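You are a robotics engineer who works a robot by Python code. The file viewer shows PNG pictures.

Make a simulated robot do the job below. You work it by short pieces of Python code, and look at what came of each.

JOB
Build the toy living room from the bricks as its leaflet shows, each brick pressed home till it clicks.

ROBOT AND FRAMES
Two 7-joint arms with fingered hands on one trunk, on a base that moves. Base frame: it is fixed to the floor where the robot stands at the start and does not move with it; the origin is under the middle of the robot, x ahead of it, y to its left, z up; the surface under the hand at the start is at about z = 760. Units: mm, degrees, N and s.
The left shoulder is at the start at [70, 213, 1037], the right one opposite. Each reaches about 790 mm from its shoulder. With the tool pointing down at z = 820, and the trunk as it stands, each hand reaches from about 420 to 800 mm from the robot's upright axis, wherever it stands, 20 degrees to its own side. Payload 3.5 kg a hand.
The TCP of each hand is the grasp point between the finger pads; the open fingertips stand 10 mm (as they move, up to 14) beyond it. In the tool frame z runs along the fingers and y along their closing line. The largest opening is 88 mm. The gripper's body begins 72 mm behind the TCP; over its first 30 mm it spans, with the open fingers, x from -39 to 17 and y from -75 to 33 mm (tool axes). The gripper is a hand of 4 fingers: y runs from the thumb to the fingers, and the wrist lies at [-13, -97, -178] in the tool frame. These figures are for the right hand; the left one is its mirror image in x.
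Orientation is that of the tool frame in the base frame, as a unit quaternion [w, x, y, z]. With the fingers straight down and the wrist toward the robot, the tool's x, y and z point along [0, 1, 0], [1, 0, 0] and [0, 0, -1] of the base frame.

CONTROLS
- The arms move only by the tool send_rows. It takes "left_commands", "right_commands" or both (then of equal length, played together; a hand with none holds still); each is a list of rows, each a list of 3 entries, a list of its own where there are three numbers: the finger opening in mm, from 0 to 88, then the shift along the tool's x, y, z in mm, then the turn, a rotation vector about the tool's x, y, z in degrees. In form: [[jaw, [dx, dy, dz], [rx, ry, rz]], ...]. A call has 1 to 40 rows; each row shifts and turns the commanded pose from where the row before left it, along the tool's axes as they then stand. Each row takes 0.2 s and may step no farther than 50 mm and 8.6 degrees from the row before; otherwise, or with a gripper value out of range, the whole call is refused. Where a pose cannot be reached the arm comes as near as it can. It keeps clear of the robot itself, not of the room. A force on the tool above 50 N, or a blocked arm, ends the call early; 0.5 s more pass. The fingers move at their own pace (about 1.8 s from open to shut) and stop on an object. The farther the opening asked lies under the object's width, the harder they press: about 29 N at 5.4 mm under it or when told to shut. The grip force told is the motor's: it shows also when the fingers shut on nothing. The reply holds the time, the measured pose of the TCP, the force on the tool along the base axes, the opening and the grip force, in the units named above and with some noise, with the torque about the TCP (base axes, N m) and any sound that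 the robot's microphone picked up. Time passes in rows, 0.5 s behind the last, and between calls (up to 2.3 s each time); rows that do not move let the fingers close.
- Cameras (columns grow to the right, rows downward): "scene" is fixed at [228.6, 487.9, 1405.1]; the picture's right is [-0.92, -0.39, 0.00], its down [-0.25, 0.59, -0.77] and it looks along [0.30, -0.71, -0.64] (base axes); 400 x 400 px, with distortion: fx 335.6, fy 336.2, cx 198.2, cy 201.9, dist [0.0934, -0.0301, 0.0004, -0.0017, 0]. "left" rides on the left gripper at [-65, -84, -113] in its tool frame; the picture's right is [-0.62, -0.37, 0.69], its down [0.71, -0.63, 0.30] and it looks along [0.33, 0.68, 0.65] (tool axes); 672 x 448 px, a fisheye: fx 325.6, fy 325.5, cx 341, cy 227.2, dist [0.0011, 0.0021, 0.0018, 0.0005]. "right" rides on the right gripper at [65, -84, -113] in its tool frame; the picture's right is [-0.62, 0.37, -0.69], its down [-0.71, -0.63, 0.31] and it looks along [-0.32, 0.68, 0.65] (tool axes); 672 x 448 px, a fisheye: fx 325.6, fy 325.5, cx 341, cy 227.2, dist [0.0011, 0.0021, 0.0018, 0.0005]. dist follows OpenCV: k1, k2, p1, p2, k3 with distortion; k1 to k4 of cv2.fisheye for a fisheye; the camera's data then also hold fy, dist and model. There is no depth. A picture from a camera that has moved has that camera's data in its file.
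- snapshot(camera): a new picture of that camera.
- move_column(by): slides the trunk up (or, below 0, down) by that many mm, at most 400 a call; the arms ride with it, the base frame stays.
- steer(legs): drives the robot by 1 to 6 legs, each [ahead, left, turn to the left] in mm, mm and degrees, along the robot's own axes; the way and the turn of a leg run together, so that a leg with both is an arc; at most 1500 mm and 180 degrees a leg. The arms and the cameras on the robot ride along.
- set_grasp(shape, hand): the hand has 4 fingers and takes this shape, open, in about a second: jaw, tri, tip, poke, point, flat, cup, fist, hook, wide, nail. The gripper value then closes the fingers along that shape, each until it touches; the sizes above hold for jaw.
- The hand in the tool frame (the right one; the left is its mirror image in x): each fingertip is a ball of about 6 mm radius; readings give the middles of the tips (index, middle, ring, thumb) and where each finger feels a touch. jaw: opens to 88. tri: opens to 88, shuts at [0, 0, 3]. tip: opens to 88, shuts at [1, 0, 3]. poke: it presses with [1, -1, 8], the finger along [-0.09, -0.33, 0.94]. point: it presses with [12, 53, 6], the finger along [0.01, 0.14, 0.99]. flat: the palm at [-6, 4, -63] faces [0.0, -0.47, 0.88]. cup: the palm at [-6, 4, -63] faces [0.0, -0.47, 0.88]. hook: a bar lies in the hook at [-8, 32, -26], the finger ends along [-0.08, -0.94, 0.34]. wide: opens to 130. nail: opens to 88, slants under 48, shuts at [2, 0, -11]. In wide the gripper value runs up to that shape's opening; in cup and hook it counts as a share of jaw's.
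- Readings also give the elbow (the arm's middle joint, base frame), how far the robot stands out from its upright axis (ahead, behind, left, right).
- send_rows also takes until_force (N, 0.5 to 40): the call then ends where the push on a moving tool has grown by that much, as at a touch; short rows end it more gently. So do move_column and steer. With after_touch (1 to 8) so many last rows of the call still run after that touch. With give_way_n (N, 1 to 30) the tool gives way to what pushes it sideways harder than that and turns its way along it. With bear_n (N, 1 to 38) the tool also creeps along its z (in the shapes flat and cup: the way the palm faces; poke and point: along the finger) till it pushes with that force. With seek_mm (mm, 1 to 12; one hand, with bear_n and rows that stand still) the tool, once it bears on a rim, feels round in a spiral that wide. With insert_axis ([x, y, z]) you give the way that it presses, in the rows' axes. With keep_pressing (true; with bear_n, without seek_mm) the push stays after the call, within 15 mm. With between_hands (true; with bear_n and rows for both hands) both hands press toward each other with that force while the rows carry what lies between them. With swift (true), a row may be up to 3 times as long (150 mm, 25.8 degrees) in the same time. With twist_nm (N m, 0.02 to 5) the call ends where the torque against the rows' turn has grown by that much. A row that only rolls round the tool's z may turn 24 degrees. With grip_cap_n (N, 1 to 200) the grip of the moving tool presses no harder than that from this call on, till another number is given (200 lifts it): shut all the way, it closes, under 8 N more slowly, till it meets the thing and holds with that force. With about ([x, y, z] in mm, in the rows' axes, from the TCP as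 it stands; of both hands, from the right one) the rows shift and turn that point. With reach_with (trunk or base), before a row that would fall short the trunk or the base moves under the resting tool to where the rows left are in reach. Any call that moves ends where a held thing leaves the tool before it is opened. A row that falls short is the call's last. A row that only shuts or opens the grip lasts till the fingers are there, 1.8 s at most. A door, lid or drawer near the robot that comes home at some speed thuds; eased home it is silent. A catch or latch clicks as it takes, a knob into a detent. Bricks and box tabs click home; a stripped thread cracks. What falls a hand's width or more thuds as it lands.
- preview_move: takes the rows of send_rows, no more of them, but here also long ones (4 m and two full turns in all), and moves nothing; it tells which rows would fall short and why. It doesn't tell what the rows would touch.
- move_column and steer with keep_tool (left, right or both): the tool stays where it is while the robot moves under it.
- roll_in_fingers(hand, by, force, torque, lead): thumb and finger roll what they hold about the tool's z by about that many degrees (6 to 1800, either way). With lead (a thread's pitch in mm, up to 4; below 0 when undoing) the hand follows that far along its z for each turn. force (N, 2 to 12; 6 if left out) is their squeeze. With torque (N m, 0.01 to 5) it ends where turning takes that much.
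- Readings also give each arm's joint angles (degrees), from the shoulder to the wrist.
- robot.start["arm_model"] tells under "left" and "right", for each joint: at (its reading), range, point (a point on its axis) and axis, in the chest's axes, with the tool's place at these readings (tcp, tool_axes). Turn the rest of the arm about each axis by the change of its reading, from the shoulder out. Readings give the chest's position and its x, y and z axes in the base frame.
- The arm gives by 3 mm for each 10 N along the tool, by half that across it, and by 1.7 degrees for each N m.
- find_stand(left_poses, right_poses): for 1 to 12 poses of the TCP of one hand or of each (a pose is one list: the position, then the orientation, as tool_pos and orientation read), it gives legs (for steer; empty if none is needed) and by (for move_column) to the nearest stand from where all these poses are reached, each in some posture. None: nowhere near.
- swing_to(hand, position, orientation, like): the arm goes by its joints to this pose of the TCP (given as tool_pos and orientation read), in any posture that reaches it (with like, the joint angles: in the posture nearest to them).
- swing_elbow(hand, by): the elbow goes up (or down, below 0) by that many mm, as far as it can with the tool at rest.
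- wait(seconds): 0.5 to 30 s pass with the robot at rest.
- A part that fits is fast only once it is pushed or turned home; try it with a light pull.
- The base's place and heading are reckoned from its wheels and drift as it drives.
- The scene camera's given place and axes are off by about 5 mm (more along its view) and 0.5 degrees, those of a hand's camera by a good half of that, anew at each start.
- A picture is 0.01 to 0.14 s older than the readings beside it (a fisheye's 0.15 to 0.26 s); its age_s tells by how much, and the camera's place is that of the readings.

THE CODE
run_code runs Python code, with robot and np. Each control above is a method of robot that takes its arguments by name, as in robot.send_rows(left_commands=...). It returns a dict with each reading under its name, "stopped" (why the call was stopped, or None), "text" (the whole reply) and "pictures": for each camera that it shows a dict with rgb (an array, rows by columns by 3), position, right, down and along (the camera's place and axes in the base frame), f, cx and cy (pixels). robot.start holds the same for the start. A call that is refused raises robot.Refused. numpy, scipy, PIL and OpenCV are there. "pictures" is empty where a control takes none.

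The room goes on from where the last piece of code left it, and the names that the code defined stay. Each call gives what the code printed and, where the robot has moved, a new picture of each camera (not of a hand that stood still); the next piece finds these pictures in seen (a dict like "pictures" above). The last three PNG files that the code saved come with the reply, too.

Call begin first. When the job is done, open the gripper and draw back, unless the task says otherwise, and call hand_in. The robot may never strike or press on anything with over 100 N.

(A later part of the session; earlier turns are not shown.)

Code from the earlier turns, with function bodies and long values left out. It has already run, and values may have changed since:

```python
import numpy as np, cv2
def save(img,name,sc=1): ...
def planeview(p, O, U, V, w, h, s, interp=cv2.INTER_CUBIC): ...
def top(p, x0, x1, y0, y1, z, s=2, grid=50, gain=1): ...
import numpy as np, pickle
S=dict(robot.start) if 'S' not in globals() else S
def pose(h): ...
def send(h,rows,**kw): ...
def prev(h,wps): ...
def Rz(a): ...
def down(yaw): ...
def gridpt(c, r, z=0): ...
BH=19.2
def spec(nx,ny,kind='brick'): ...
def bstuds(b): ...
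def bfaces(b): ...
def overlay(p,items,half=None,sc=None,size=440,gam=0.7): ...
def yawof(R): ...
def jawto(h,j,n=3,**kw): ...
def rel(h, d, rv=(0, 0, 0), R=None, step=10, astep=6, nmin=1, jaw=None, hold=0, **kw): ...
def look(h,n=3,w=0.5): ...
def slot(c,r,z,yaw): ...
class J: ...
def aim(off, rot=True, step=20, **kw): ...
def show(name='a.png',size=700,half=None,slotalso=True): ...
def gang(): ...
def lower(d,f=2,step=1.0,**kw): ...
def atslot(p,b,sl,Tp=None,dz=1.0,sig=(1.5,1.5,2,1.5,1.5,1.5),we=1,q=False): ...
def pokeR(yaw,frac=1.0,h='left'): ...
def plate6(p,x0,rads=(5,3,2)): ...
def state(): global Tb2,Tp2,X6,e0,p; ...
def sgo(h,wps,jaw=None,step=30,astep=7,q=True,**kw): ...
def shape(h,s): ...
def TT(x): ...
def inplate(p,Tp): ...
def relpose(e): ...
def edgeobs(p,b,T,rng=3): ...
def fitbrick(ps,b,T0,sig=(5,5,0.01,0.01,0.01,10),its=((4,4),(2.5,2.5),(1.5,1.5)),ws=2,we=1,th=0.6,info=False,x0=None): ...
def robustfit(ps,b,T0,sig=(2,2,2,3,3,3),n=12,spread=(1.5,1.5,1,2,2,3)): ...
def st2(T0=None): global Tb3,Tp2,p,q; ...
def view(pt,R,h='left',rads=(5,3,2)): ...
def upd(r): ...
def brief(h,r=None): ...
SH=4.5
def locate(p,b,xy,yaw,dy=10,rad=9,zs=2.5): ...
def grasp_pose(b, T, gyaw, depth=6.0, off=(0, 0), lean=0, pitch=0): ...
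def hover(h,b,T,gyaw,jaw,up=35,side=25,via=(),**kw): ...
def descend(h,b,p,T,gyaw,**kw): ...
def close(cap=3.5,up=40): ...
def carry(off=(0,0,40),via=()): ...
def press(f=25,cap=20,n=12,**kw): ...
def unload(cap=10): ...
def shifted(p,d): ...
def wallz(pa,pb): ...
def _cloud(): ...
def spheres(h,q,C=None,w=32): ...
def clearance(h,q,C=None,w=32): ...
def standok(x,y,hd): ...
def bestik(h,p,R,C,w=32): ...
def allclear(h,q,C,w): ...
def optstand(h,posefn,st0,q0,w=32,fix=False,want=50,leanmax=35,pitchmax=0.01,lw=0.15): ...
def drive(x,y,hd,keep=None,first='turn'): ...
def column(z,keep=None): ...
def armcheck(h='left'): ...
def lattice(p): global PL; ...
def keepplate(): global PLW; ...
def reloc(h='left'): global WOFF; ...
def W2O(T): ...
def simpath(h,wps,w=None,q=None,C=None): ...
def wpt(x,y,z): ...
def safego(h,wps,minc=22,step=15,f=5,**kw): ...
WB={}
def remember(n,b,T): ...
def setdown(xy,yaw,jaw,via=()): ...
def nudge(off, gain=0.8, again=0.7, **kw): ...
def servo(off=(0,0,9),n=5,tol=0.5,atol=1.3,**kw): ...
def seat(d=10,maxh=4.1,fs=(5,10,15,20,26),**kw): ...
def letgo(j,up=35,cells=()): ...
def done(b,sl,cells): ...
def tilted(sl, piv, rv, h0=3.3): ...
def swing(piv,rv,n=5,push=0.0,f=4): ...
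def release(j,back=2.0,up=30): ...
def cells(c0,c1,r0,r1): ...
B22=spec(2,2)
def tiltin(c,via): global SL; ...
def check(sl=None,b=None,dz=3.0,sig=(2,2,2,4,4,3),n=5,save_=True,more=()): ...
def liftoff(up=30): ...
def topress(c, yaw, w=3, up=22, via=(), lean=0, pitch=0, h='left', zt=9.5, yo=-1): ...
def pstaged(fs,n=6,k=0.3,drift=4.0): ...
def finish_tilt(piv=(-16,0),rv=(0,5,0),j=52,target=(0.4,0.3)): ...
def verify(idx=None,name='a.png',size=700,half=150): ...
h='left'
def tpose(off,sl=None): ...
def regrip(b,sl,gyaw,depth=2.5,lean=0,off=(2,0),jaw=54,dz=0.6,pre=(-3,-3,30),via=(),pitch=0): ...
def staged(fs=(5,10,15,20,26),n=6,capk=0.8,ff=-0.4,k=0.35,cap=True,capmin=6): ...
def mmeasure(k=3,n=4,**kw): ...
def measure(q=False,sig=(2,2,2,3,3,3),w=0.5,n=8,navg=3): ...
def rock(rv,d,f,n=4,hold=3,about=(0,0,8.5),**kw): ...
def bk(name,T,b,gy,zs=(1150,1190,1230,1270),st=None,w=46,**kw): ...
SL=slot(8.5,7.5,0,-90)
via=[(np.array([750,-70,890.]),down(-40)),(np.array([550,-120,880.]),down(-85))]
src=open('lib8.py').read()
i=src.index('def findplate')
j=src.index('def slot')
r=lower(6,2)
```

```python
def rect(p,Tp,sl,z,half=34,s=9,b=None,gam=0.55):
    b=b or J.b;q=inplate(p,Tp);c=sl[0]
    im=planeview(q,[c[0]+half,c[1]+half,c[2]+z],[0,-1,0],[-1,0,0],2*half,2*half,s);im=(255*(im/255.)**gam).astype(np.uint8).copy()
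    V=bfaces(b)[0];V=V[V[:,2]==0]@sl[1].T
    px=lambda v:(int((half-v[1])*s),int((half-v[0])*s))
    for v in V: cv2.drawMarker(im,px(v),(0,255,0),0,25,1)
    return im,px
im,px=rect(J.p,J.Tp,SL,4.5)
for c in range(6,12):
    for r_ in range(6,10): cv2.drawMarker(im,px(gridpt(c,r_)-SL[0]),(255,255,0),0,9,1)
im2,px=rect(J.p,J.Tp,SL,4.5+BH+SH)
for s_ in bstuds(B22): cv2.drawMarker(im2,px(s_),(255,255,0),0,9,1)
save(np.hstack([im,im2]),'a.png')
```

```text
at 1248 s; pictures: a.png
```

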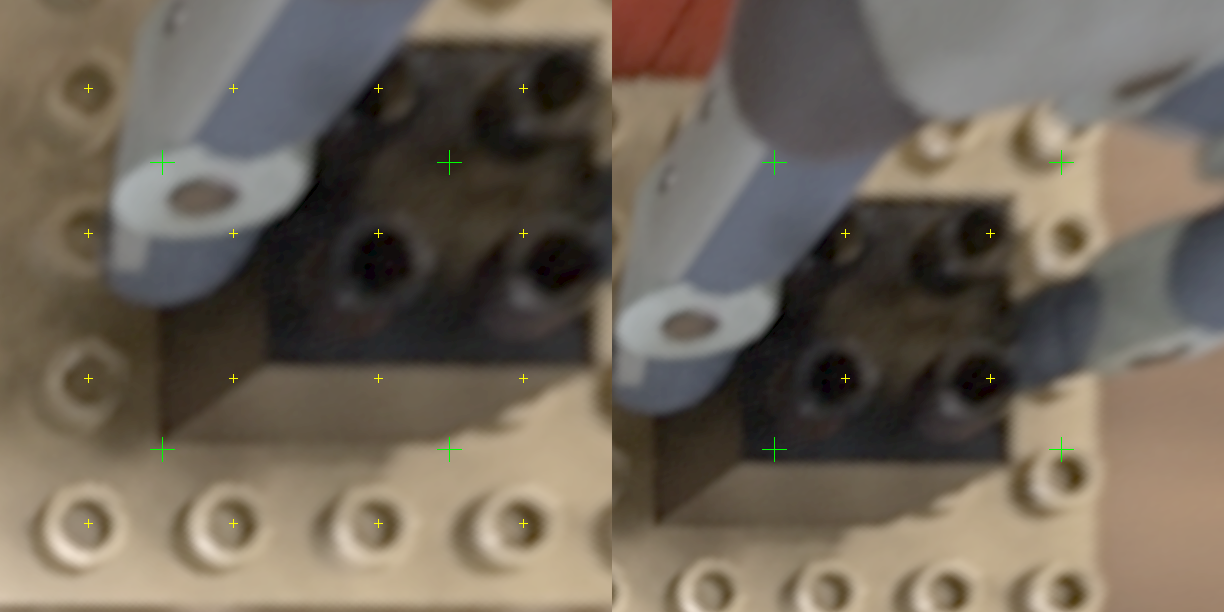

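```python
r=rel(h,[0,0,2.5],step=1);mmeasure(2)
r=nudge((0.4,-0.5,4.6),1,0.7);mmeasure(2)
r=lower(6,2);mmeasure(2)
R=pose(h)[1]
r=send(h,[[0,[0,0,0],[0,0,0]]]*6,bear_n=8,grip_cap_n=14,insert_axis=[float(v) for v in R.T@[0,0,-1.]]);brief(h,r);mmeasure(2)
```

```text
err [ 1.23 -1.49  4.06] [-0.36 -0.2  -0.42] | G [ 0.05  0.89 19.17] [ 1.08 -1.03 -1.32] ns [2] [49] med 0.11 s 35 np 18
err [ 1.42 -1.56  4.04] [-0.35 -0.24 -0.55] | G [ 0.07  0.92 19.14] [ 1.19 -1.02 -1.44] ns [2] [48] med 0.12 s 33 np 17
MEAN [ 1.33 -1.52  4.05 -0.35 -0.22 -0.48]
err [ 0.54 -0.43  4.3 ] [-0.42 -0.24  0.02] | G [-0.01  0.78 19.03] [ 0.99 -1.02 -1.36] ns [2] [51] med 0.08 s 35 np 18
err [ 0.49 -0.39  4.32] [-0.45 -0.25  0.04] | G [-0.02  0.8  18.98] [ 1.03 -1.12 -1.34] ns [2] [52] med 0.09 s 34 np 18
MEAN [ 0.52 -0.41  4.31 -0.44 -0.24  0.03]
left t 1253.7 pos [529.3, -131.4, 786.8] F [-1.4, -0.4, 0.9] w 27.3 g 5.5 touch [[-0.1, 16.5, 3.1], None, None, [0.6, -15.6, 2.1]] STOP stopped in row 6 (left hand): the force 
err [ 0.85 -0.13  2.71] [ 0.25 -0.38 -0.35] | G [ 0.29  0.76 18.37] [ 1.21 -0.44 -1.72] ns [2] [49] med 0.08 s 37 np 20
err [ 0.75 -0.07  2.78] [-0.05 -0.19 -0.45] | G [ 0.24  0.65 18.29] [ 1.08 -0.73 -1.81] ns [2] [49] med 0.08 s 37 np 19
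MEAN [ 0.8  -0.1   2.75  0.1  -0.29 -0.4 ]
left t 1256.1 pos [529.0, -130.9, 785.4] F [0.9, -0.5, 9.3] w 26.7 g 14.0 touch [[-1.0, 14.8, 3.3], None, None, [-0.1, -15.6, 1.5]] 
err [ 1.21 -0.41  2.37] [-0.82 -0.35 -2.23] | G [ 0.17  0.73 17.34] [ 1.06 -1.26 -3.69] ns [2] [50] med 0.09 s 38 np 18
err [ 1.03 -0.2   2.61] [-0.64 -0.27 -2.08] | G [-0.18  0.52 17.28] [ 0.96 -1.13 -3.47] ns [2] [50] med 0.07 s 39 np 20
MEAN [ 1.12 -0.31  2.49 -0.73 -0.31 -2.16]
at 1257 s; pictures: scene
```

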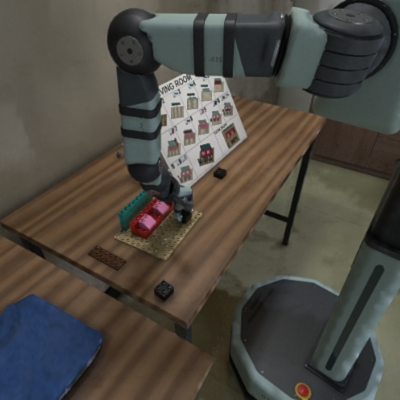

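```python
unload(9);r=rel(h,[0,0,2.5],step=1);mmeasure(2)
r=nudge((0.7,-1.0,4.4),1,1.0);mmeasure(2)
r=lower(6,2);mmeasure(1)
R=pose(h)[1]
r=send(h,[[0,[0,0,0],[0,0,0]]]*6,bear_n=16,seek_mm=2.5,grip_cap_n=16,insert_axis=[float(v) for v in R.T@[0,0,-1.]]);brief(h,r);print(r['stopped']);mmeasure(2)
```

```text
left t 1259.0 pos [526.8, -131.0, 786.4] F [-1.6, 0.6, 2.4] w 26.5 g 8.9 touch [[0.0, 15.0, 2.9], None, None, [-0.1, -15.7, 1.6]] 
err [ 0.88 -0.13  4.28] [-0.14 -0.22  1.34] | G [ 0.5   1.14 18.35] [ 1.16 -0.82 -0.06] ns [2] [48] med 0.08 s 33 np 17
err [ 1.03 -0.24  4.15] [ 0.25 -0.34  1.36] | G [ 0.62  1.2  18.53] [ 1.3  -0.44 -0.01] ns [2] [50] med 0.11 s 33 np 16
MEAN [ 0.95 -0.19  4.21  0.05 -0.28  1.35]
err [ 1.71 -0.76  4.28] [ 0.55 -1.32 -1.54] | G [ 1.14  1.04 18.47] [ 2.04 -0.14 -1.42] ns [2] [48] med 0.12 s 34 np 18
err [ 1.57 -0.72  4.32] [ 0.54 -1.15 -1.61] | G [ 1.08  0.98 18.32] [ 2.09 -0.16 -1.51] ns [2] [48] med 0.13 s 34 np 18
MEAN [ 1.64 -0.74  4.3   0.55 -1.24 -1.58]
left t 1264.3 pos [527.8, -130.8, 785.0] F [-0.3, 0.1, 0.1] w 26.4 g 8.8 touch [[-0.2, 16.1, 2.6], None, None, [0.5, -17.3, 1.6]] STOP stopped in row 6 (left hand): the force 
err [ 0.78 -1.19  2.08] [ 0.46  0.14 -0.08] | G [ 0.31  0.72 17.87] [ 0.83 -0.31 -0.21] ns [2] [50] med 0.06 s 38 np 19
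MEAN [ 0.78 -1.19  2.08  0.46  0.14 -0.08]
  >> t=1270.3 the left tool went since the first touch: [0.1, 0.2, -2.9]
  >> t=1270.3 heard: click
  >> t=1270.3 stopped in row 6 (left hand): it sank and bears again, or is held from two sides; the commanded pose is now the measured one
left t 1270.3 pos [529.3, -130.7, 780.5] F [-1.2, 0.7, 4.6] w 24.4 g 15.6 touch [[0.1, 15.5, 2.6], None, None, [0.5, -15.4, 1.5]] STOP stopped in row 6 (left hand): it sank an
stopped in row 6 (left hand): it sank and bears again, or is held from two sides; the commanded pose is now the measured one
err [ 1.03 -1.6  -1.76] [-0.73 -0.16  0.17] | G [ 0.06  0.63 17.5 ] [ 1.5  -1.67 -0.94] ns [2] [50] med 0.10 s 35 np 19
err [ 0.99 -1.54 -1.75] [-0.87 -0.01  0.14] | G [ 0.02  0.55 17.43] [ 1.42 -1.75 -0.96] ns [2] [50] med 0.08 s 34 np 18
MEAN [ 1.01 -1.57 -1.75 -0.8  -0.09  0.15]
at 1271 s; pictures: scene, left
```

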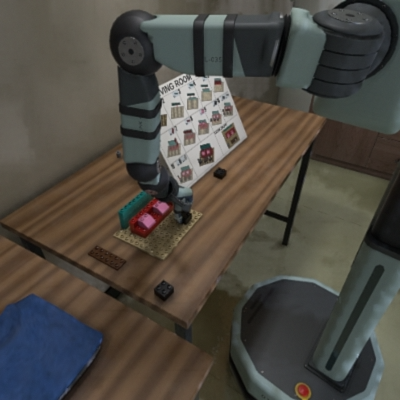

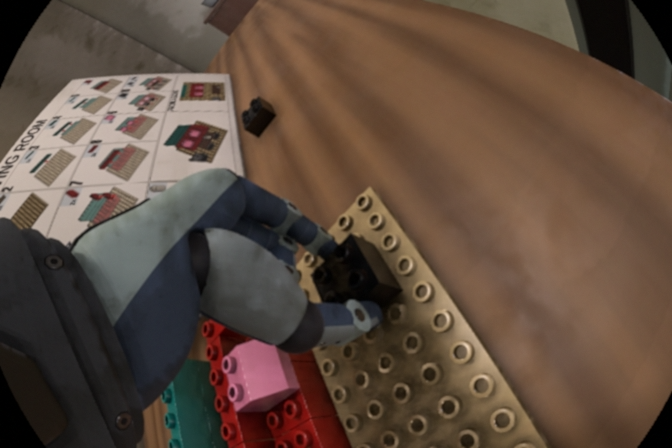

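```python
unload(8);r=jawto(h,40,2);brief(h,r);r=rel(h,[0,0,10],step=2,until_force=3);brief(h,r);r=rel(h,[0,10,55],step=10,until_force=3)
done(B22,SL,cells(8,9,7,8));del WB['blackfar']
b=B22;T=W2O((np.array([472,98,759.]),Rz(-45)))
pt,R=grasp_pose(b,T,0,depth=3);via=[(np.array([510,-20,855.]),down(-70))]
simpath(h,via+[(pt+R[:,0]*20+[0,0,45],R),(pt,R)],w=46)
p=hover(h,b,T,0,46,up=45,side=25,via=via,depth=3);armcheck()
T=locate(p,b,T[0][:2],-45,45,12)
save(np.hstack([overlay(p,[(b,T)],size=448),p['rgb']]),'a.png')
```

```text
left t 1273.0 pos [529.6, -130.2, 781.0] F [-2.3, -0.8, 1.2] w 25.7 g 7.9 touch [[-0.3, 15.8, 3.7], None, None, [0.8, -15.6, 2.4]] 
left t 1275.0 pos [529.5, -130.2, 780.3] F [-0.5, -0.1, -0.1] w 39.3 g 0.1 touch None 
left t 1276.3 pos [530.3, -131.1, 788.9] F [0.2, 0.0, -0.2] w 39.3 g 0.1 touch None 
0 [119.0, 46.0, -29.0, 116.0, -42.0, -6.0, -108.0] e 0 leaf fing 142 wall wrist 407 low palm 129
1 [120.0, 65.0, -41.0, 103.0, -49.0, -6.0, -99.0] e 0 leaf fing 328 wall palm 460 low palm 104
2 [109.0, 75.0, -23.0, 100.0, -40.0, -6.0, -106.0] e 0 leaf fing 309 wall palm 472 low palm 59
left [120.0, 65.7, -40.6, 101.3, -49.4, -7.5, -98.3] leaf fing 331 wall palm 457 low palm 104
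found [471.51  95.68 758.65] yaw -15.19 tilt [0. 0.] c 0.50 [4] [65] med 0.16 s 46
at 1282 s; pictures: scene, left, a.png
```

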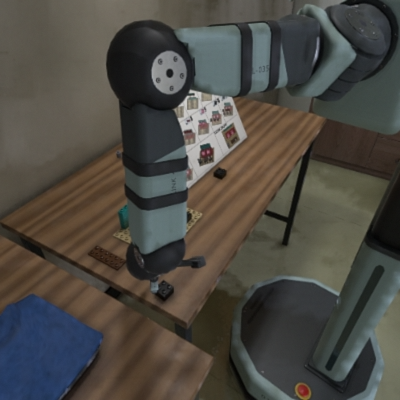

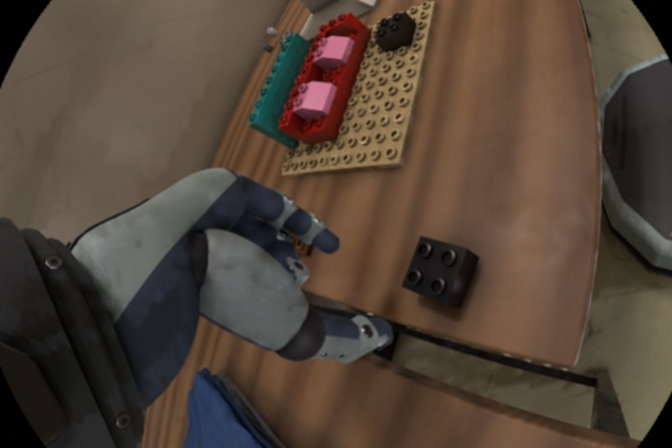

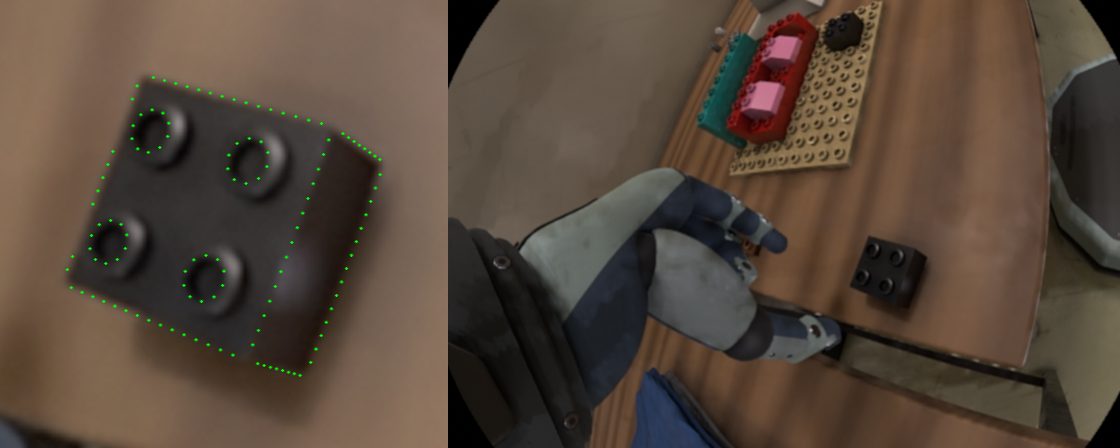

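```python
p=hover(h,b,T,0,46,up=42,side=15,depth=3);T=locate(p,b,T[0][:2],yawof(T[1]),5,6)
descend(h,b,p,T,0,depth=3.4,off=(0.3,0))
close(4,45)
SL=slot(4.5,7.5,0,-90);J.sl=SL;J.occ=[]
pt,Rt=tpose((0,0,35))
via=[(np.array([500,30,850.]),down(-50))]
wp=via+[(pt,Rt),tpose((0,0,0))]
simpath(h,wp);print(prev(h,wp))
```

```text
found [471.56  96.22 757.16] yaw -14.90 tilt [-0. -0.] c 0.69 [4] [78] med 0.10 s 55
above [471.36  96.21 757.73] yaw -15.07 tilt [ 0. -0.] [4] s 45
down [471.24  96.53 758.78] yaw -15.44 tilt [ 0. -0.] [3] s 36 G [ 0.6  -2.18 17.9 ]
left t 1290.7 pos [472.7, 95.3, 776.5] F [0.3, -0.6, 0.1] w 25.2 g 3.8 touch [[1.1, 14.7, 4.9], None, None, [-0.1, -16.9, 2.9]] 
left t 1293.5 pos [472.9, 96.0, 821.9] F [0.4, -0.4, 0.8] w 24.8 g 3.5 touch [[0.9, 15.4, 3.4], None, None, [1.0, -16.6, 3.2]] 
held G [ 0.85 -0.87 17.56] [ 0.5  -0.18 -0.31] [3] s 33
0 [124.0, 56.0, -37.0, 117.0, -45.0, 1.0, -102.0] e 0 leaf fing 319 wall palm 463 low palm 110
1 [105.0, 35.0, -15.0, 101.0, -39.0, -19.0, -113.0] e 0 leaf fing 152 wall wrist 390 low palm 98
2 [97.0, 36.0, -10.0, 94.0, -40.0, -18.0, -112.0] e 0 leaf fing 143 wall wrist 390 low palm 63
every row is in reach
left fingertips at the last pose, as now bent (base frame): [[532.0, -85.0, 779.0], [542.0, -65.0, 828.0], [556.0, -66.0, 834.0], [537.0, -45.0, 779.0]]
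at 1294 s; pictures: scene, left, a.png
```

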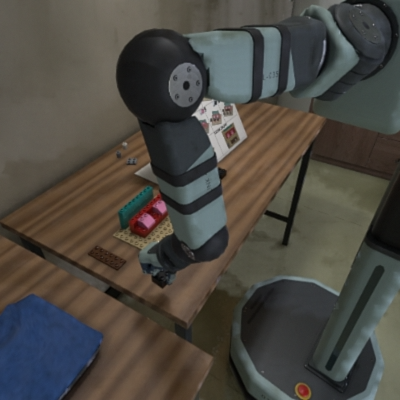

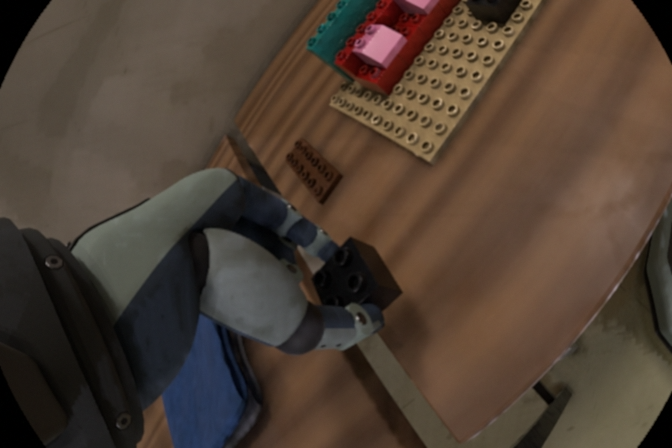

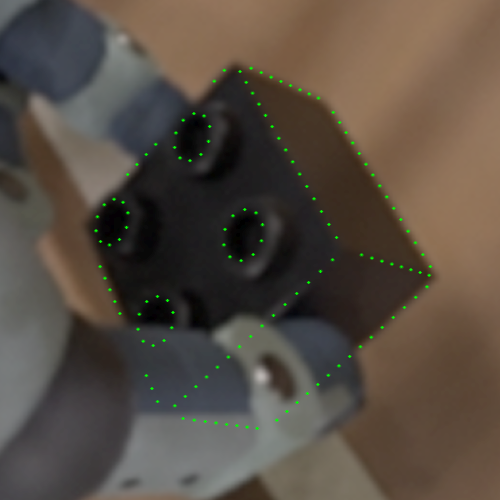

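```python
def seekpress(f=16,cap=16,mm=2.0):
    R=pose(h)[1]
    r=send(h,[[0,[0,0,0],[0,0,0]]]*6,bear_n=f,seek_mm=mm,grip_cap_n=cap,insert_axis=[float(v) for v in R.T@[0,0,-1.]]);brief(h,r);return 'click' in r['text']
carry((0,0,35),via=via);measure();armcheck()
aim((0.8,-1.2,16),step=8,until_force=3);measure(n=4)
print(servo((0.9,-1.3,6.0),n=3,tol=0.4));r=lower(7,2);mmeasure(2);show(size=600,half=130)
```

```text
err [-1.47  1.24 34.67] [-0.64 -0.11 -0.08] | G [ 0.87 -0.85 17.49] [ 0.51 -0.88 -0.26] ns [3] [50] med 0.13 s 36 np 29
left [105.2, 36.1, -14.6, 101.1, -38.5, -18.7, -113.9] leaf fing 154 wall wrist 391 low palm 99
err [ 0.6  -1.94 14.9 ] [-0.88  0.47  0.12] | G [ 0.99 -0.69 17.93] [ 0.19 -1.52 -0.08] ns [2] [47] med 0.12 s 29 np 23
err [ 0.59 -1.95  5.93] [-0.31  0.4  -0.03] | G [ 0.75 -0.68 17.8 ] [-0.3  -1.95 -0.28] ns [1] [46] med 0.11 s 28 np 25
err [ 1.32 -1.41  6.21] [ 0.93 -0.03  0.38] | G [ 0.69 -0.39 18.08] [-0.2  -1.01  0.15] ns [1] [48] med 0.10 s 30 np 24
err [ 0.57 -0.34  6.05] [ 0.18  0.36 -0.02] | G [ 0.47 -0.52 17.88] [-0.5  -1.1   0.12] ns [1] [48] med 0.09 s 30 np 25
False
left t 1305.0 pos [536.8, -68.4, 785.1] F [0.0, 0.4, 0.4] w 25.9 g 4.3 touch [[-0.1, 13.4, 2.5], None, None, [-1.0, -17.7, 3.6]] STOP stopped in row 6 (left hand): the force 
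err [ 1.05 -0.79  2.97] [0.02 0.1  0.07] | G [ 0.38 -0.58 17.52] [-0.2  -1.22  0.2 ] ns [2] [50] med 0.09 s 36 np 25
err [ 1.06 -0.84  2.88] [-0.11  0.11  0.18] | G [ 0.42 -0.52 17.58] [-0.23 -1.35  0.32] ns [2] [51] med 0.11 s 35 np 26
MEAN [ 1.05 -0.82  2.93 -0.05  0.1   0.12]
at 1306 s; pictures: scene, left, a.png
```

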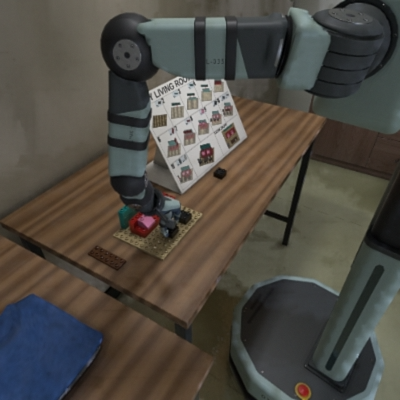

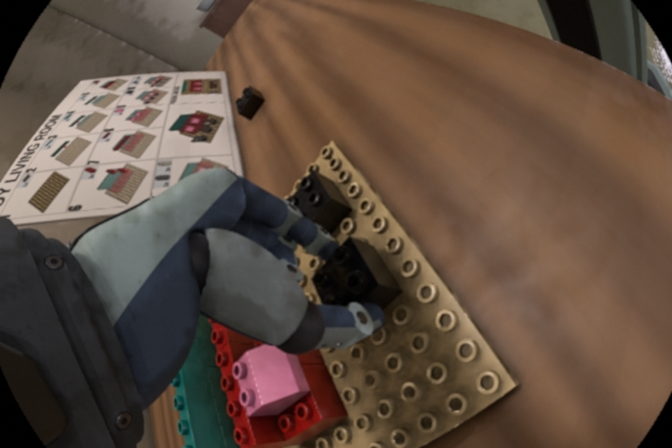

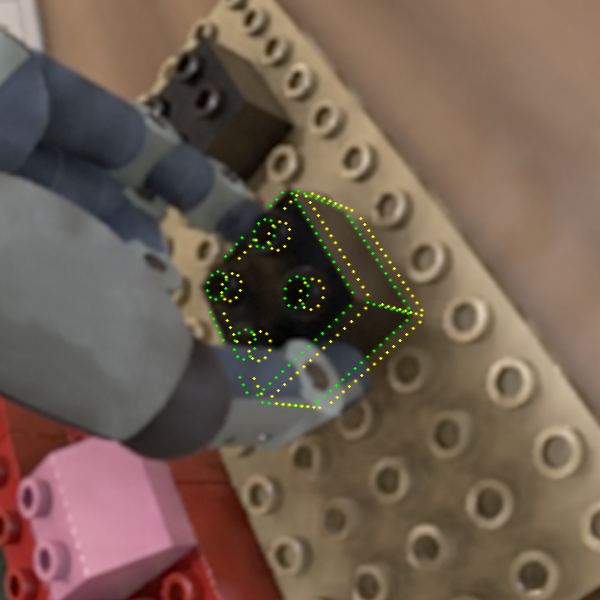

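```python
ok=seekpress(16,16,2.0);print(ok);mmeasure(1)
```

```text
>> t=1320.6 the left tool went since the first touch: [0.4, -0.6, -3.4]
  >> t=1320.6 heard: click
  >> t=1320.6 stopped in row 6 (left hand): it sank and bears again, or is held from two sides; the commanded pose is now the measured one
left t 1320.6 pos [537.7, -69.5, 780.3] F [-1.0, -0.7, 4.4] w 25.8 g 15.9 touch [[-3.8, 14.1, 4.1], None, None, [-5.5, -17.9, 2.9]] STOP stopped in row 6 (left hand): it sank an
True
err [ 8.87 -1.06 -0.95] [-0.89 -2.13 -0.28] | G [ 3.91 -1.3  16.12] [ 2.44 -1.81  0.15] ns [0] [24] med 0.13 s 9 np 25
MEAN [ 8.87 -1.06 -0.95 -0.89 -2.13 -0.28]
at 1321 s; pictures: scene, left
```

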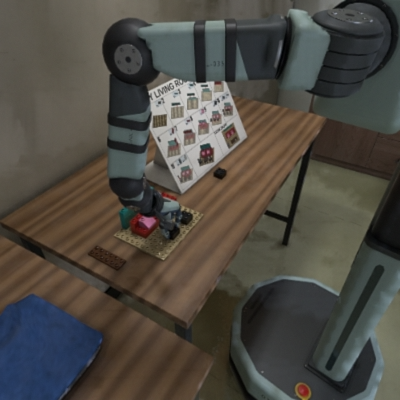

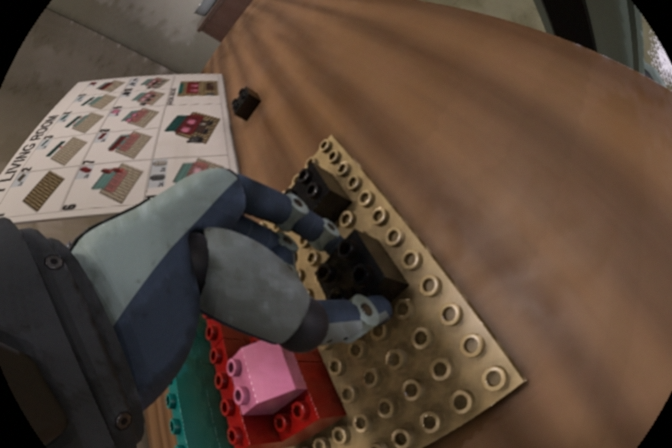

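```python
unload(6);r=jawto(h,40,2);brief(h,r);r=rel(h,[0,0,10],step=2,until_force=3);brief(h,r);r=rel(h,[0,0,45],step=10,until_force=3)
sgo(h,[(np.array([560,-50,845.]),down(-30))])
e=check(dz=0);done(B22,SL,cells(4,5,7,8));verify([14,15],'v.png',size=500)
```

```text
left t 1322.8 pos [539.3, -70.3, 780.4] F [-0.1, 0.6, 1.4] w 25.0 g 6.0 touch [[0.0, 14.3, 3.2], None, None, [-1.9, -18.1, 3.3]] 
left t 1324.7 pos [538.5, -69.4, 780.7] F [0.2, -0.4, -0.3] w 40.8 g 0.1 touch None 
left t 1326.2 pos [539.4, -68.7, 790.4] F [-0.1, 0.6, 0.3] w 40.8 g 0.1 touch None 
check [ 0.46  0.07 -0.76] [ 0.09  0.24 -0.07] [3] s 44 np 33 PL [584.01 -87.73 770.29  -5.72]
plate 33 [584.18 -87.82 770.25  -5.69]
at 1332 s; pictures: scene, left, a.png, v.png
```

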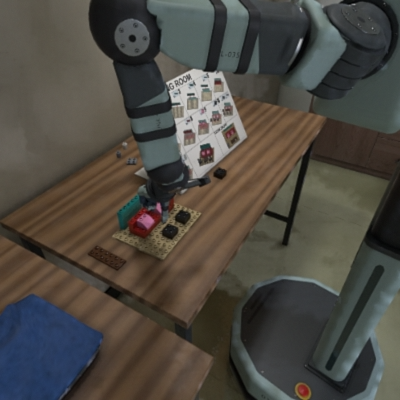

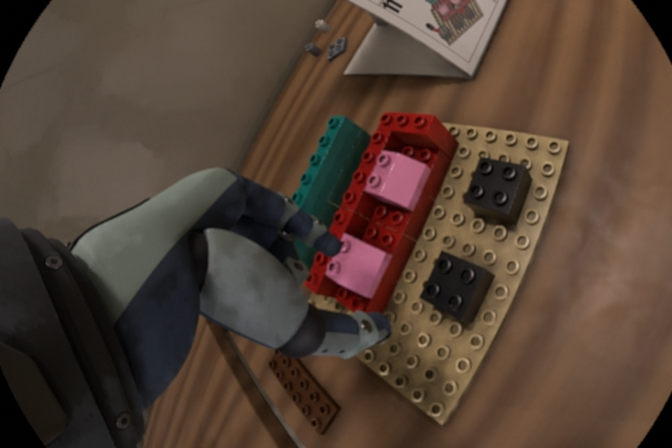

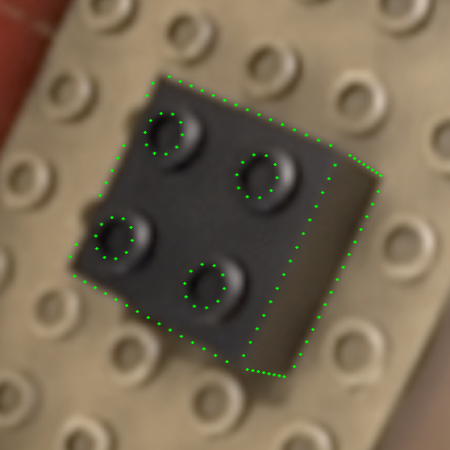

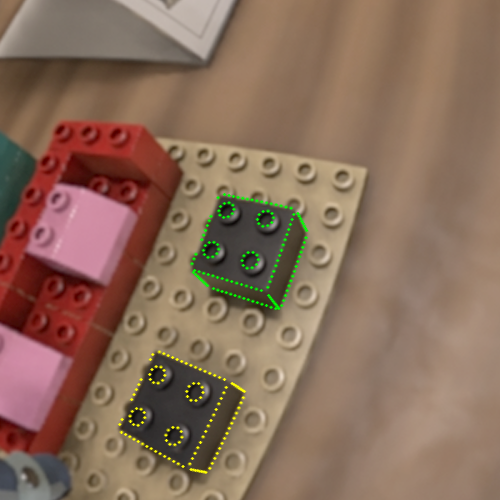

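```python
b=B22;T=W2O((np.array([515,-372,759.]),Rz(-10)))
pt,R=grasp_pose(b,T,-90,depth=3,lean=10);via=[(np.array([500,-180,860.]),down(-80))]
wp=via+[(pt+[-10,0,50],R),(pt,R)];simpath(h,wp,w=46);print(prev(h,wp))
sgo(h,wp[:2],jaw=46);armcheck();p=look(h,w=1)
T=locate(p,b,T[0][:2],-10,45,14)
save(np.hstack([overlay(p,[(b,T)],size=448),p['rgb']]),'a.png')
```

```text
0 [112.0, 30.0, -3.0, 124.0, -30.0, 11.0, -101.0] e 0 leaf fing 156 wall palm 375 low palm 129
1 [101.0, 0.0, 19.0, 105.0, -17.0, 16.0, -90.0] e 0 leaf fing 71 wall upper 388 low palm 110
2 [92.0, -0.0, 18.0, 95.0, -19.0, 14.0, -92.0] e 0 leaf fing 37 wall upper 388 low palm 60
every row is in reach
left fingertips at the last pose, as now bent (base frame): [[513.0, -402.0, 772.0], [518.0, -374.0, 817.0], [530.0, -373.0, 826.0], [521.0, -350.0, 773.0]]
left [101.7, -0.5, 18.8, 105.5, -17.5, 16.7, -88.9] leaf fing 70 wall upper 388 low palm 110
found [ 512.42 -374.07  757.96] yaw -9.00 tilt [ 0. -0.] c 0.72 [4] [72] med 0.07 s 51
at 1337 s; pictures: scene, left, a.png
```

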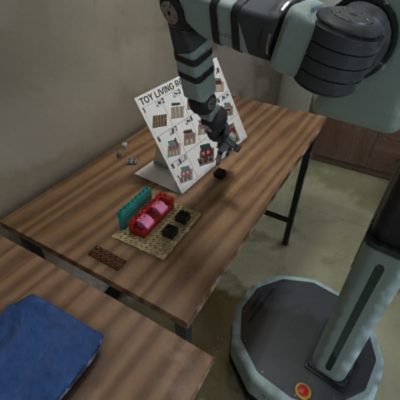

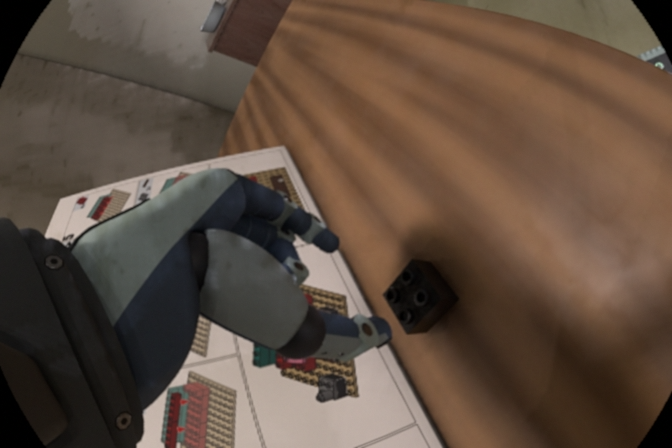

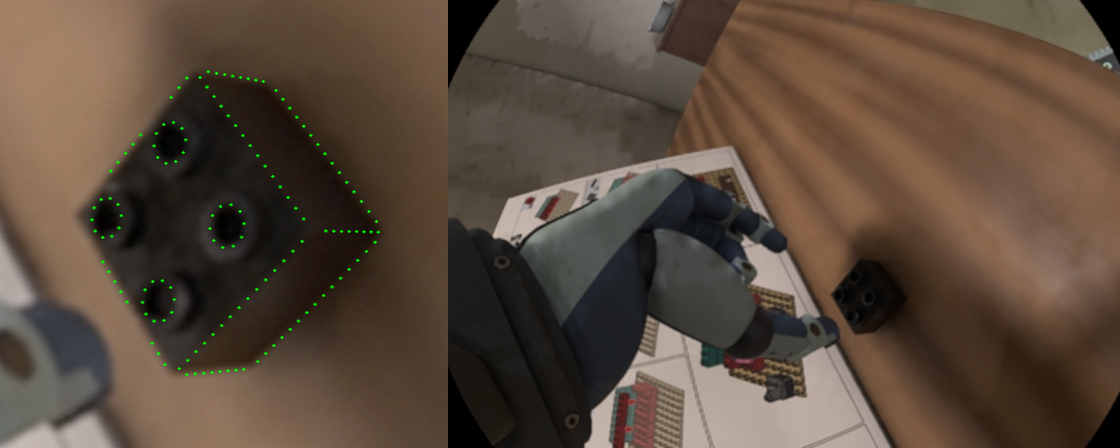

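```python
descend(h,b,p,T,-90,depth=3.2,off=(0,-0.5),lean=4);armcheck()
close(4,45)
SL=slot(0.5,7.5,0,90);J.sl=SL;J.occ=[]
pt,Rt=tpose((0,0,35))
via=[(np.array([500,-200,860.]),down(-80)),(np.array([540,-30,850.]),down(-30))]
wp=via+[(pt,Rt),tpose((0,0,0))]
simpath(h,wp);print(prev(h,wp))
```

```text
above [ 512.08 -374.27  757.95] yaw -8.77 tilt [ 0. -0.] [4] s 37
down [ 512.17 -374.01  757.49] yaw -8.95 tilt [ 0. -0.] [3] s 32 G [-1.4  -2.32 18.86]
left [91.9, -0.1, 17.3, 92.6, -19.7, 8.1, -87.1] leaf fing 37 wall wrist 385 low palm 60
left t 1342.4 pos [512.2, -376.5, 775.3] F [0.4, 0.5, 0.4] w 25.2 g 4.0 touch [[0.5, 16.1, 4.2], None, None, [0.6, -15.5, 4.0]] 
left t 1345.2 pos [513.7, -376.5, 823.0] F [0.5, 0.3, -0.2] w 25.2 g 4.4 touch [[-0.1, 16.4, 4.1], None, None, [0.3, -14.5, 2.9]] 
held G [-1.85  0.89 18.15] [-3.95  0.05 -0.32] [3] s 39
0 [112.0, 27.0, -1.0, 125.0, -29.0, 13.0, -98.0] e 0 leaf fing 66 wall upper 385 low palm 111
1 [119.0, 52.0, -21.0, 124.0, -36.0, 26.0, -84.0] e 0 leaf fing 204 wall palm 389 low palm 131
2 [108.0, 55.0, -8.0, 123.0, -27.0, 49.0, -65.0] e 0 leaf fing 231 wall palm 392 low palm 101
3 [96.0, 53.0, -2.0, 117.0, -30.0, 49.0, -64.0] e 0 leaf cam 224 wall palm 392 low palm 66
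every row is in reach
left fingertips at the last pose, as now bent (base frame): [[563.0, -4.0, 779.0], [541.0, 3.0, 830.0], [540.0, 15.0, 838.0], [523.0, 0.0, 780.0]]
at 1346 s; pictures: scene, left, a.png
```

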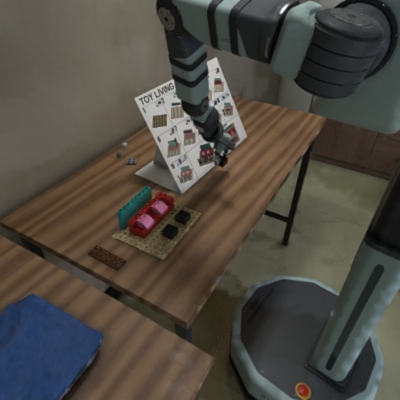

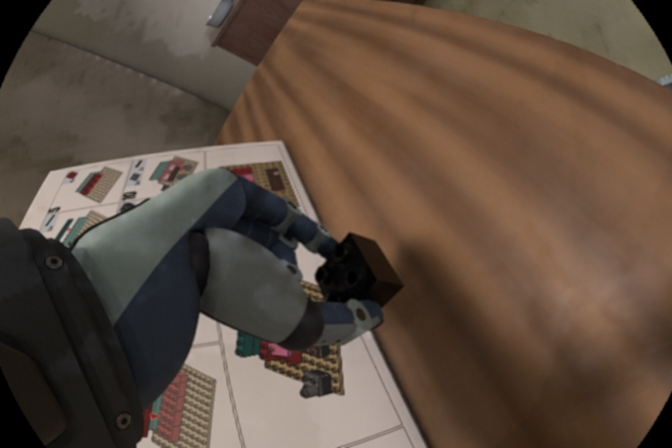

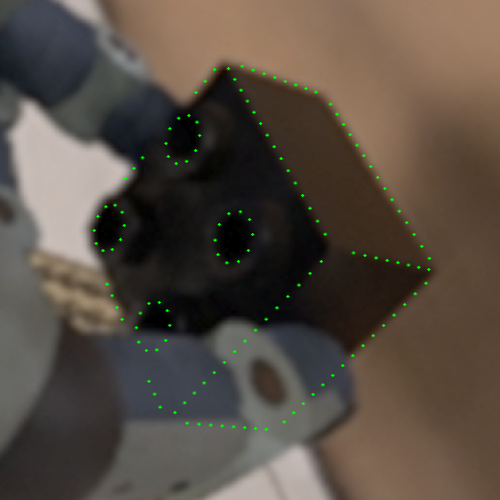

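```python
def truepos(zt=4.3):
    d=J.Tp[1].T@(J.Tb[0]+[0,0,J.b['H']*0.6]-J.p['position']);d/=-d[2];t=zt-J.e[0][2];v=J.e[0]-t*d;print('true if at %.1f:'%zt,v,'bias',(t*d)[:2]);return v
carry((0,0,35),via=via);measure();armcheck()
aim((1.3,1.0,16),step=8,until_force=3);measure(n=4)
print(servo((1.3,1.0,6.0),n=3,tol=0.45));r=lower(7,2);mmeasure(2);truepos();show(size=600,half=130)
```

```text
err [-0.3   1.95 36.22] [0.6  0.08 0.08] | G [-1.73  0.71 17.94] [-3.54 -0.13 -0.41] ns [3] [52] med 0.08 s 42 np 35
left [108.4, 56.6, -7.5, 123.6, -25.6, 48.8, -65.8] leaf fing 234 wall palm 393 low palm 102
err [ 1.69  0.93 14.97] [-0.71 -0.5  -0.14] | G [-1.95  0.82 18.09] [-4.13 -0.41 -0.6 ] ns [3] [51] med 0.18 s 35 np 29
err [1.17 0.33 5.61] [ 0.11 -0.16  0.05] | G [-1.67  1.16 18.43] [-3.97 -0.52 -0.39] ns [3] [53] med 0.09 s 38 np 29
err [1.19 0.4  5.58] [ 0.16 -0.05  0.02] | G [-1.64  1.15 18.45] [-3.93 -0.45 -0.41] ns [3] [52] med 0.11 s 37 np 30
err [1.24 0.39 5.59] [ 0.15 -0.16  0.02] | G [-1.66  1.19 18.45] [-3.95 -0.55 -0.41] ns [3] [52] med 0.11 s 37 np 30
False
left t 1358.3 pos [544.9, -3.3, 786.3] F [-0.1, 0.6, 0.2] w 25.1 g 4.2 touch [[0.0, 15.7, 4.0], None, None, [-1.0, -16.0, 3.0]] STOP stopped in row 6 (left hand): the force 
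err [1.32 1.02 2.1 ] [ 0.97 -0.28 -0.11] | G [-1.36  0.96 18.21] [-3.16 -0.68 -0.49] ns [3] [52] med 0.13 s 39 np 30
err [1.17 0.95 2.26] [ 0.97 -0.3   0.12] | G [-1.53  0.98 18.  ] [-3.02 -0.91 -0.14] ns [3] [52] med 0.09 s 38 np 30
MEAN [ 1.24  0.98  2.18  0.97 -0.29  0.  ]
true if at 4.3: [-0.42 -0.43  4.3 ] bias [1.67 1.41]
at 1359 s; pictures: scene, left, a.png
```

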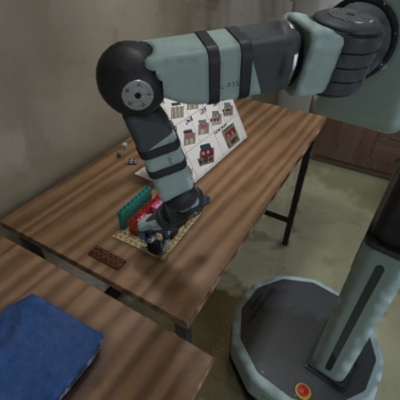

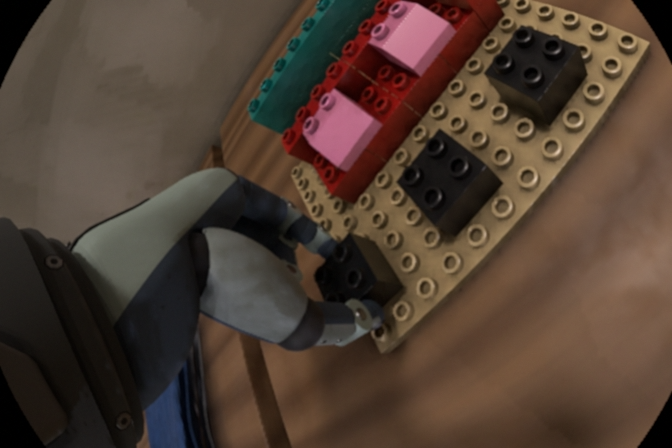

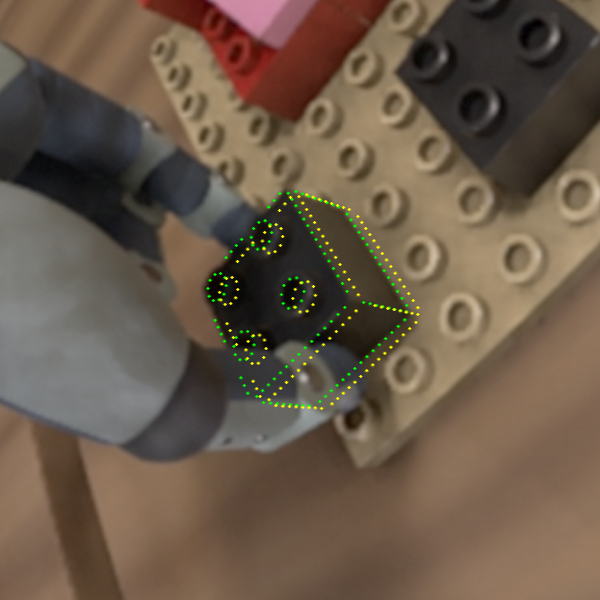

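```python
z0=J.e[0][2];ok=staged((6,11),capk=1.1,capmin=9,ff=0)
if not ok:
    measure(n=4)
    if J.e[0][2]<z0-0.9: ok=staged((14,18),capk=1.0,capmin=13,ff=0)
    else: unload(9);ok=seekpress(16,14,2.0)
print(ok);measure(n=4)
```

```text
left t 1360.6 pos [544.7, -2.7, 783.9] F [0.5, 0.9, 5.5] w 28.1 g 8.9 touch [[0.5, 15.9, 2.9], None, None, [0.1, -16.8, 2.0]] 
left t 1362.0 pos [545.9, -4.0, 781.9] F [-2.1, 0.2, 9.1] w 26.5 g 11.8 touch [[1.5, 16.3, 3.1], None, None, [-0.4, -15.4, 2.5]] 
err [1.23 0.92 0.9 ] [ 3.76 -0.17  0.02] | G [-0.38  0.49 16.11] [-0.17 -0.75 -0.2 ] ns [3] [51] med 0.08 s 39 np 27
  >> t=1363.9 heard: click
left t 1363.9 pos [545.5, -3.1, 780.0] F [-0.7, 0.2, 12.9] w 26.2 g 14.0 touch [[0.6, 16.0, 2.7], None, None, [0.4, -15.9, 1.9]] 
True
err [ 1.31  1.08 -1.3 ] [ 0.34 -0.78 -0.11] | G [-0.59  0.68 15.6 ] [-3.67 -1.29 -0.41] ns [3] [50] med 0.09 s 35 np 27
at 1364 s; pictures: scene, left
```

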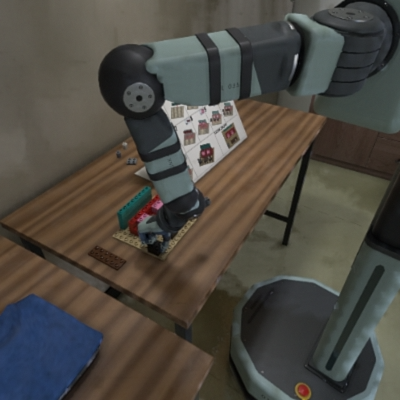

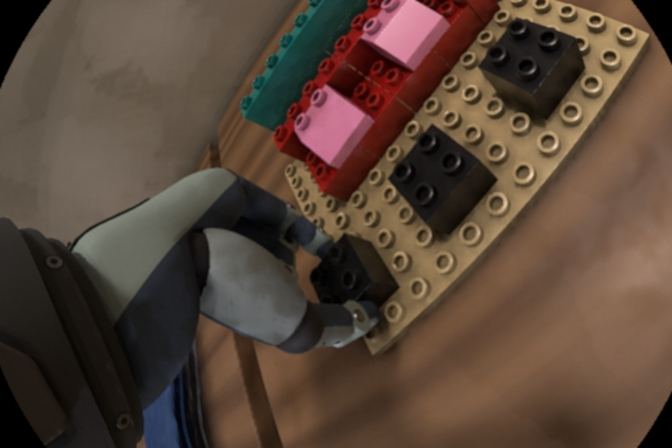

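```python
unload(6);r=jawto(h,40,2);brief(h,r);r=rel(h,[0,0,10],step=2,until_force=3);brief(h,r);r=rel(h,[0,0,55],step=10,until_force=3)
done(B22,SL,cells(0,1,7,8))
P26=spec(6,2,'plate');b=P26;T=W2O((np.array([648,64,759.]),Rz(-7)))
pt,R=grasp_pose(b,T,-90,depth=0);via=[(np.array([600,50,865.]),down(-50))]
wp=via+[(pt+[25,0,55],R)];simpath(h,wp,w=46);sgo(h,wp,jaw=46);p=look(h,w=1)
T=locate(p,b,T[0][:2],-7,12,8)
save(np.hstack([overlay(p,[(b,T)],size=448),p['rgb']]),'a.png');save(top(p,570,730,0,160,759,s=4,grid=20),'b.png')
```

```text
left t 1366.5 pos [545.5, -3.5, 780.9] F [0.5, 0.4, 2.3] w 26.1 g 6.3 touch [[0.3, 15.7, 3.0], None, None, [0.1, -16.1, 3.0]] 
left t 1368.2 pos [544.9, -2.5, 780.1] F [0.2, 0.3, -0.1] w 39.3 g 0.2 touch None 
left t 1369.5 pos [543.9, -4.1, 790.2] F [0.5, 0.1, -0.5] w 39.4 g 0.0 touch None 
0 [123.0, 53.0, -27.0, 99.0, -37.0, -9.0, -86.0] e 0 leaf fing 237 wall palm 381 low palm 131
1 [77.0, 51.0, 21.0, 38.0, -39.0, -64.0, -100.0] e 0 leaf palm 261 wall wrist 270 low palm 104
found [645.68  60.76 757.86] yaw -7.98 tilt [0. 0.] c 0.62 [10] [120] med 0.09 s 100
at 1377 s; pictures: scene, left, a.png, b.png
```

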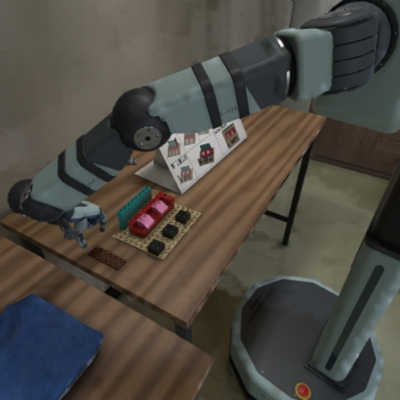

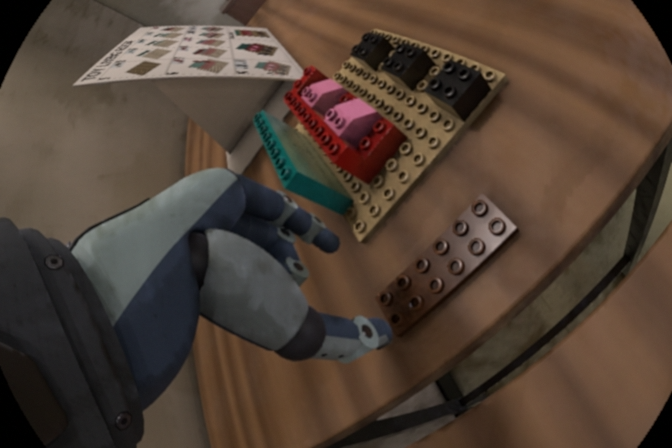

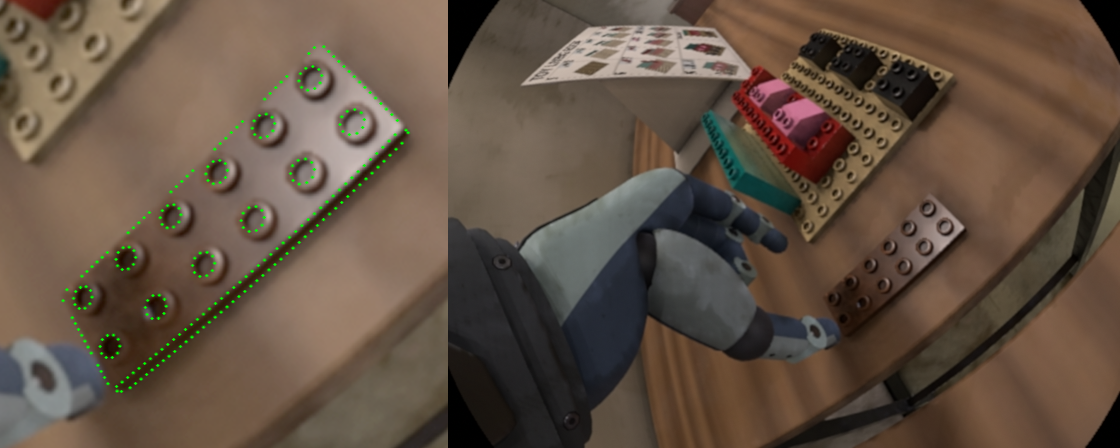

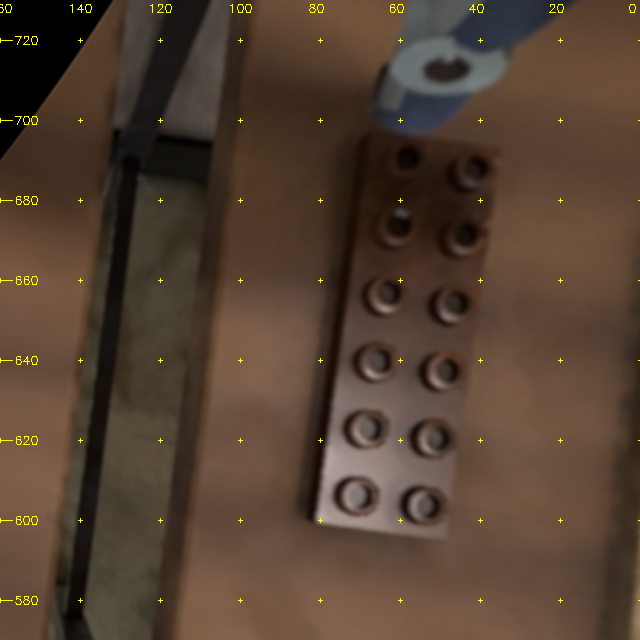

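```python
column(1185,'left');armcheck()
shape(h,'nail');print(S['left_grip_width'],S['left_fingertips'])
ims=[]
for w in (52,42,32):
    jawto(h,w,5);p=look(h);a,A=p['tool'];print(w,S['left_grip_width'],S['left_fingertips'],a)
    im=planeview(p,a+A@[-2,-50,-70],A[:,1],A[:,2],110,90,4.5);im=(255*(im/255.)**0.7).astype(np.uint8).copy()
    for y in range(-50,61,10):
        for z in range(-70,21,10): cv2.drawMarker(im,(int((y+50)*4.5),int((z+70)*4.5)),(255,255,0) if y and z else (255,0,0),0,5,1)
    ims.append(im)
save(np.hstack(ims),'f.png')
```

```text
chest [126.0, -269.8, 1186.2] None
left [94.7, 50.2, -0.3, 49.2, -51.4, -59.5, -89.7] leaf palm 260 wall wrist 271 low palm 106
78.6 [[-1.1, 49.0, 1.8], [8.0, -2.9, -39.8], [20.5, -6.2, -47.4], [0.2, -49.9, 0.9]]
52 50.8 [[0.3, 32.1, -9.6], [8.0, -2.9, -39.8], [20.5, -6.2, -47.4], [0.0, -31.8, -8.7]] [673.58  59.7  823.86]
42 41.4 [[-0.1, 27.1, -11.1], [6.8, -2.9, -38.8], [21.2, -6.2, -46.1], [-0.3, -28.5, -11.3]] [673.58  59.7  823.81]
32 32.5 [[-0.7, 22.1, -11.8], [6.8, -2.9, -38.8], [21.1, -6.0, -47.1], [-0.9, -22.3, -12.0]] [673.59  59.7  823.81]
at 1387 s; pictures: scene, right, left, f.png
```

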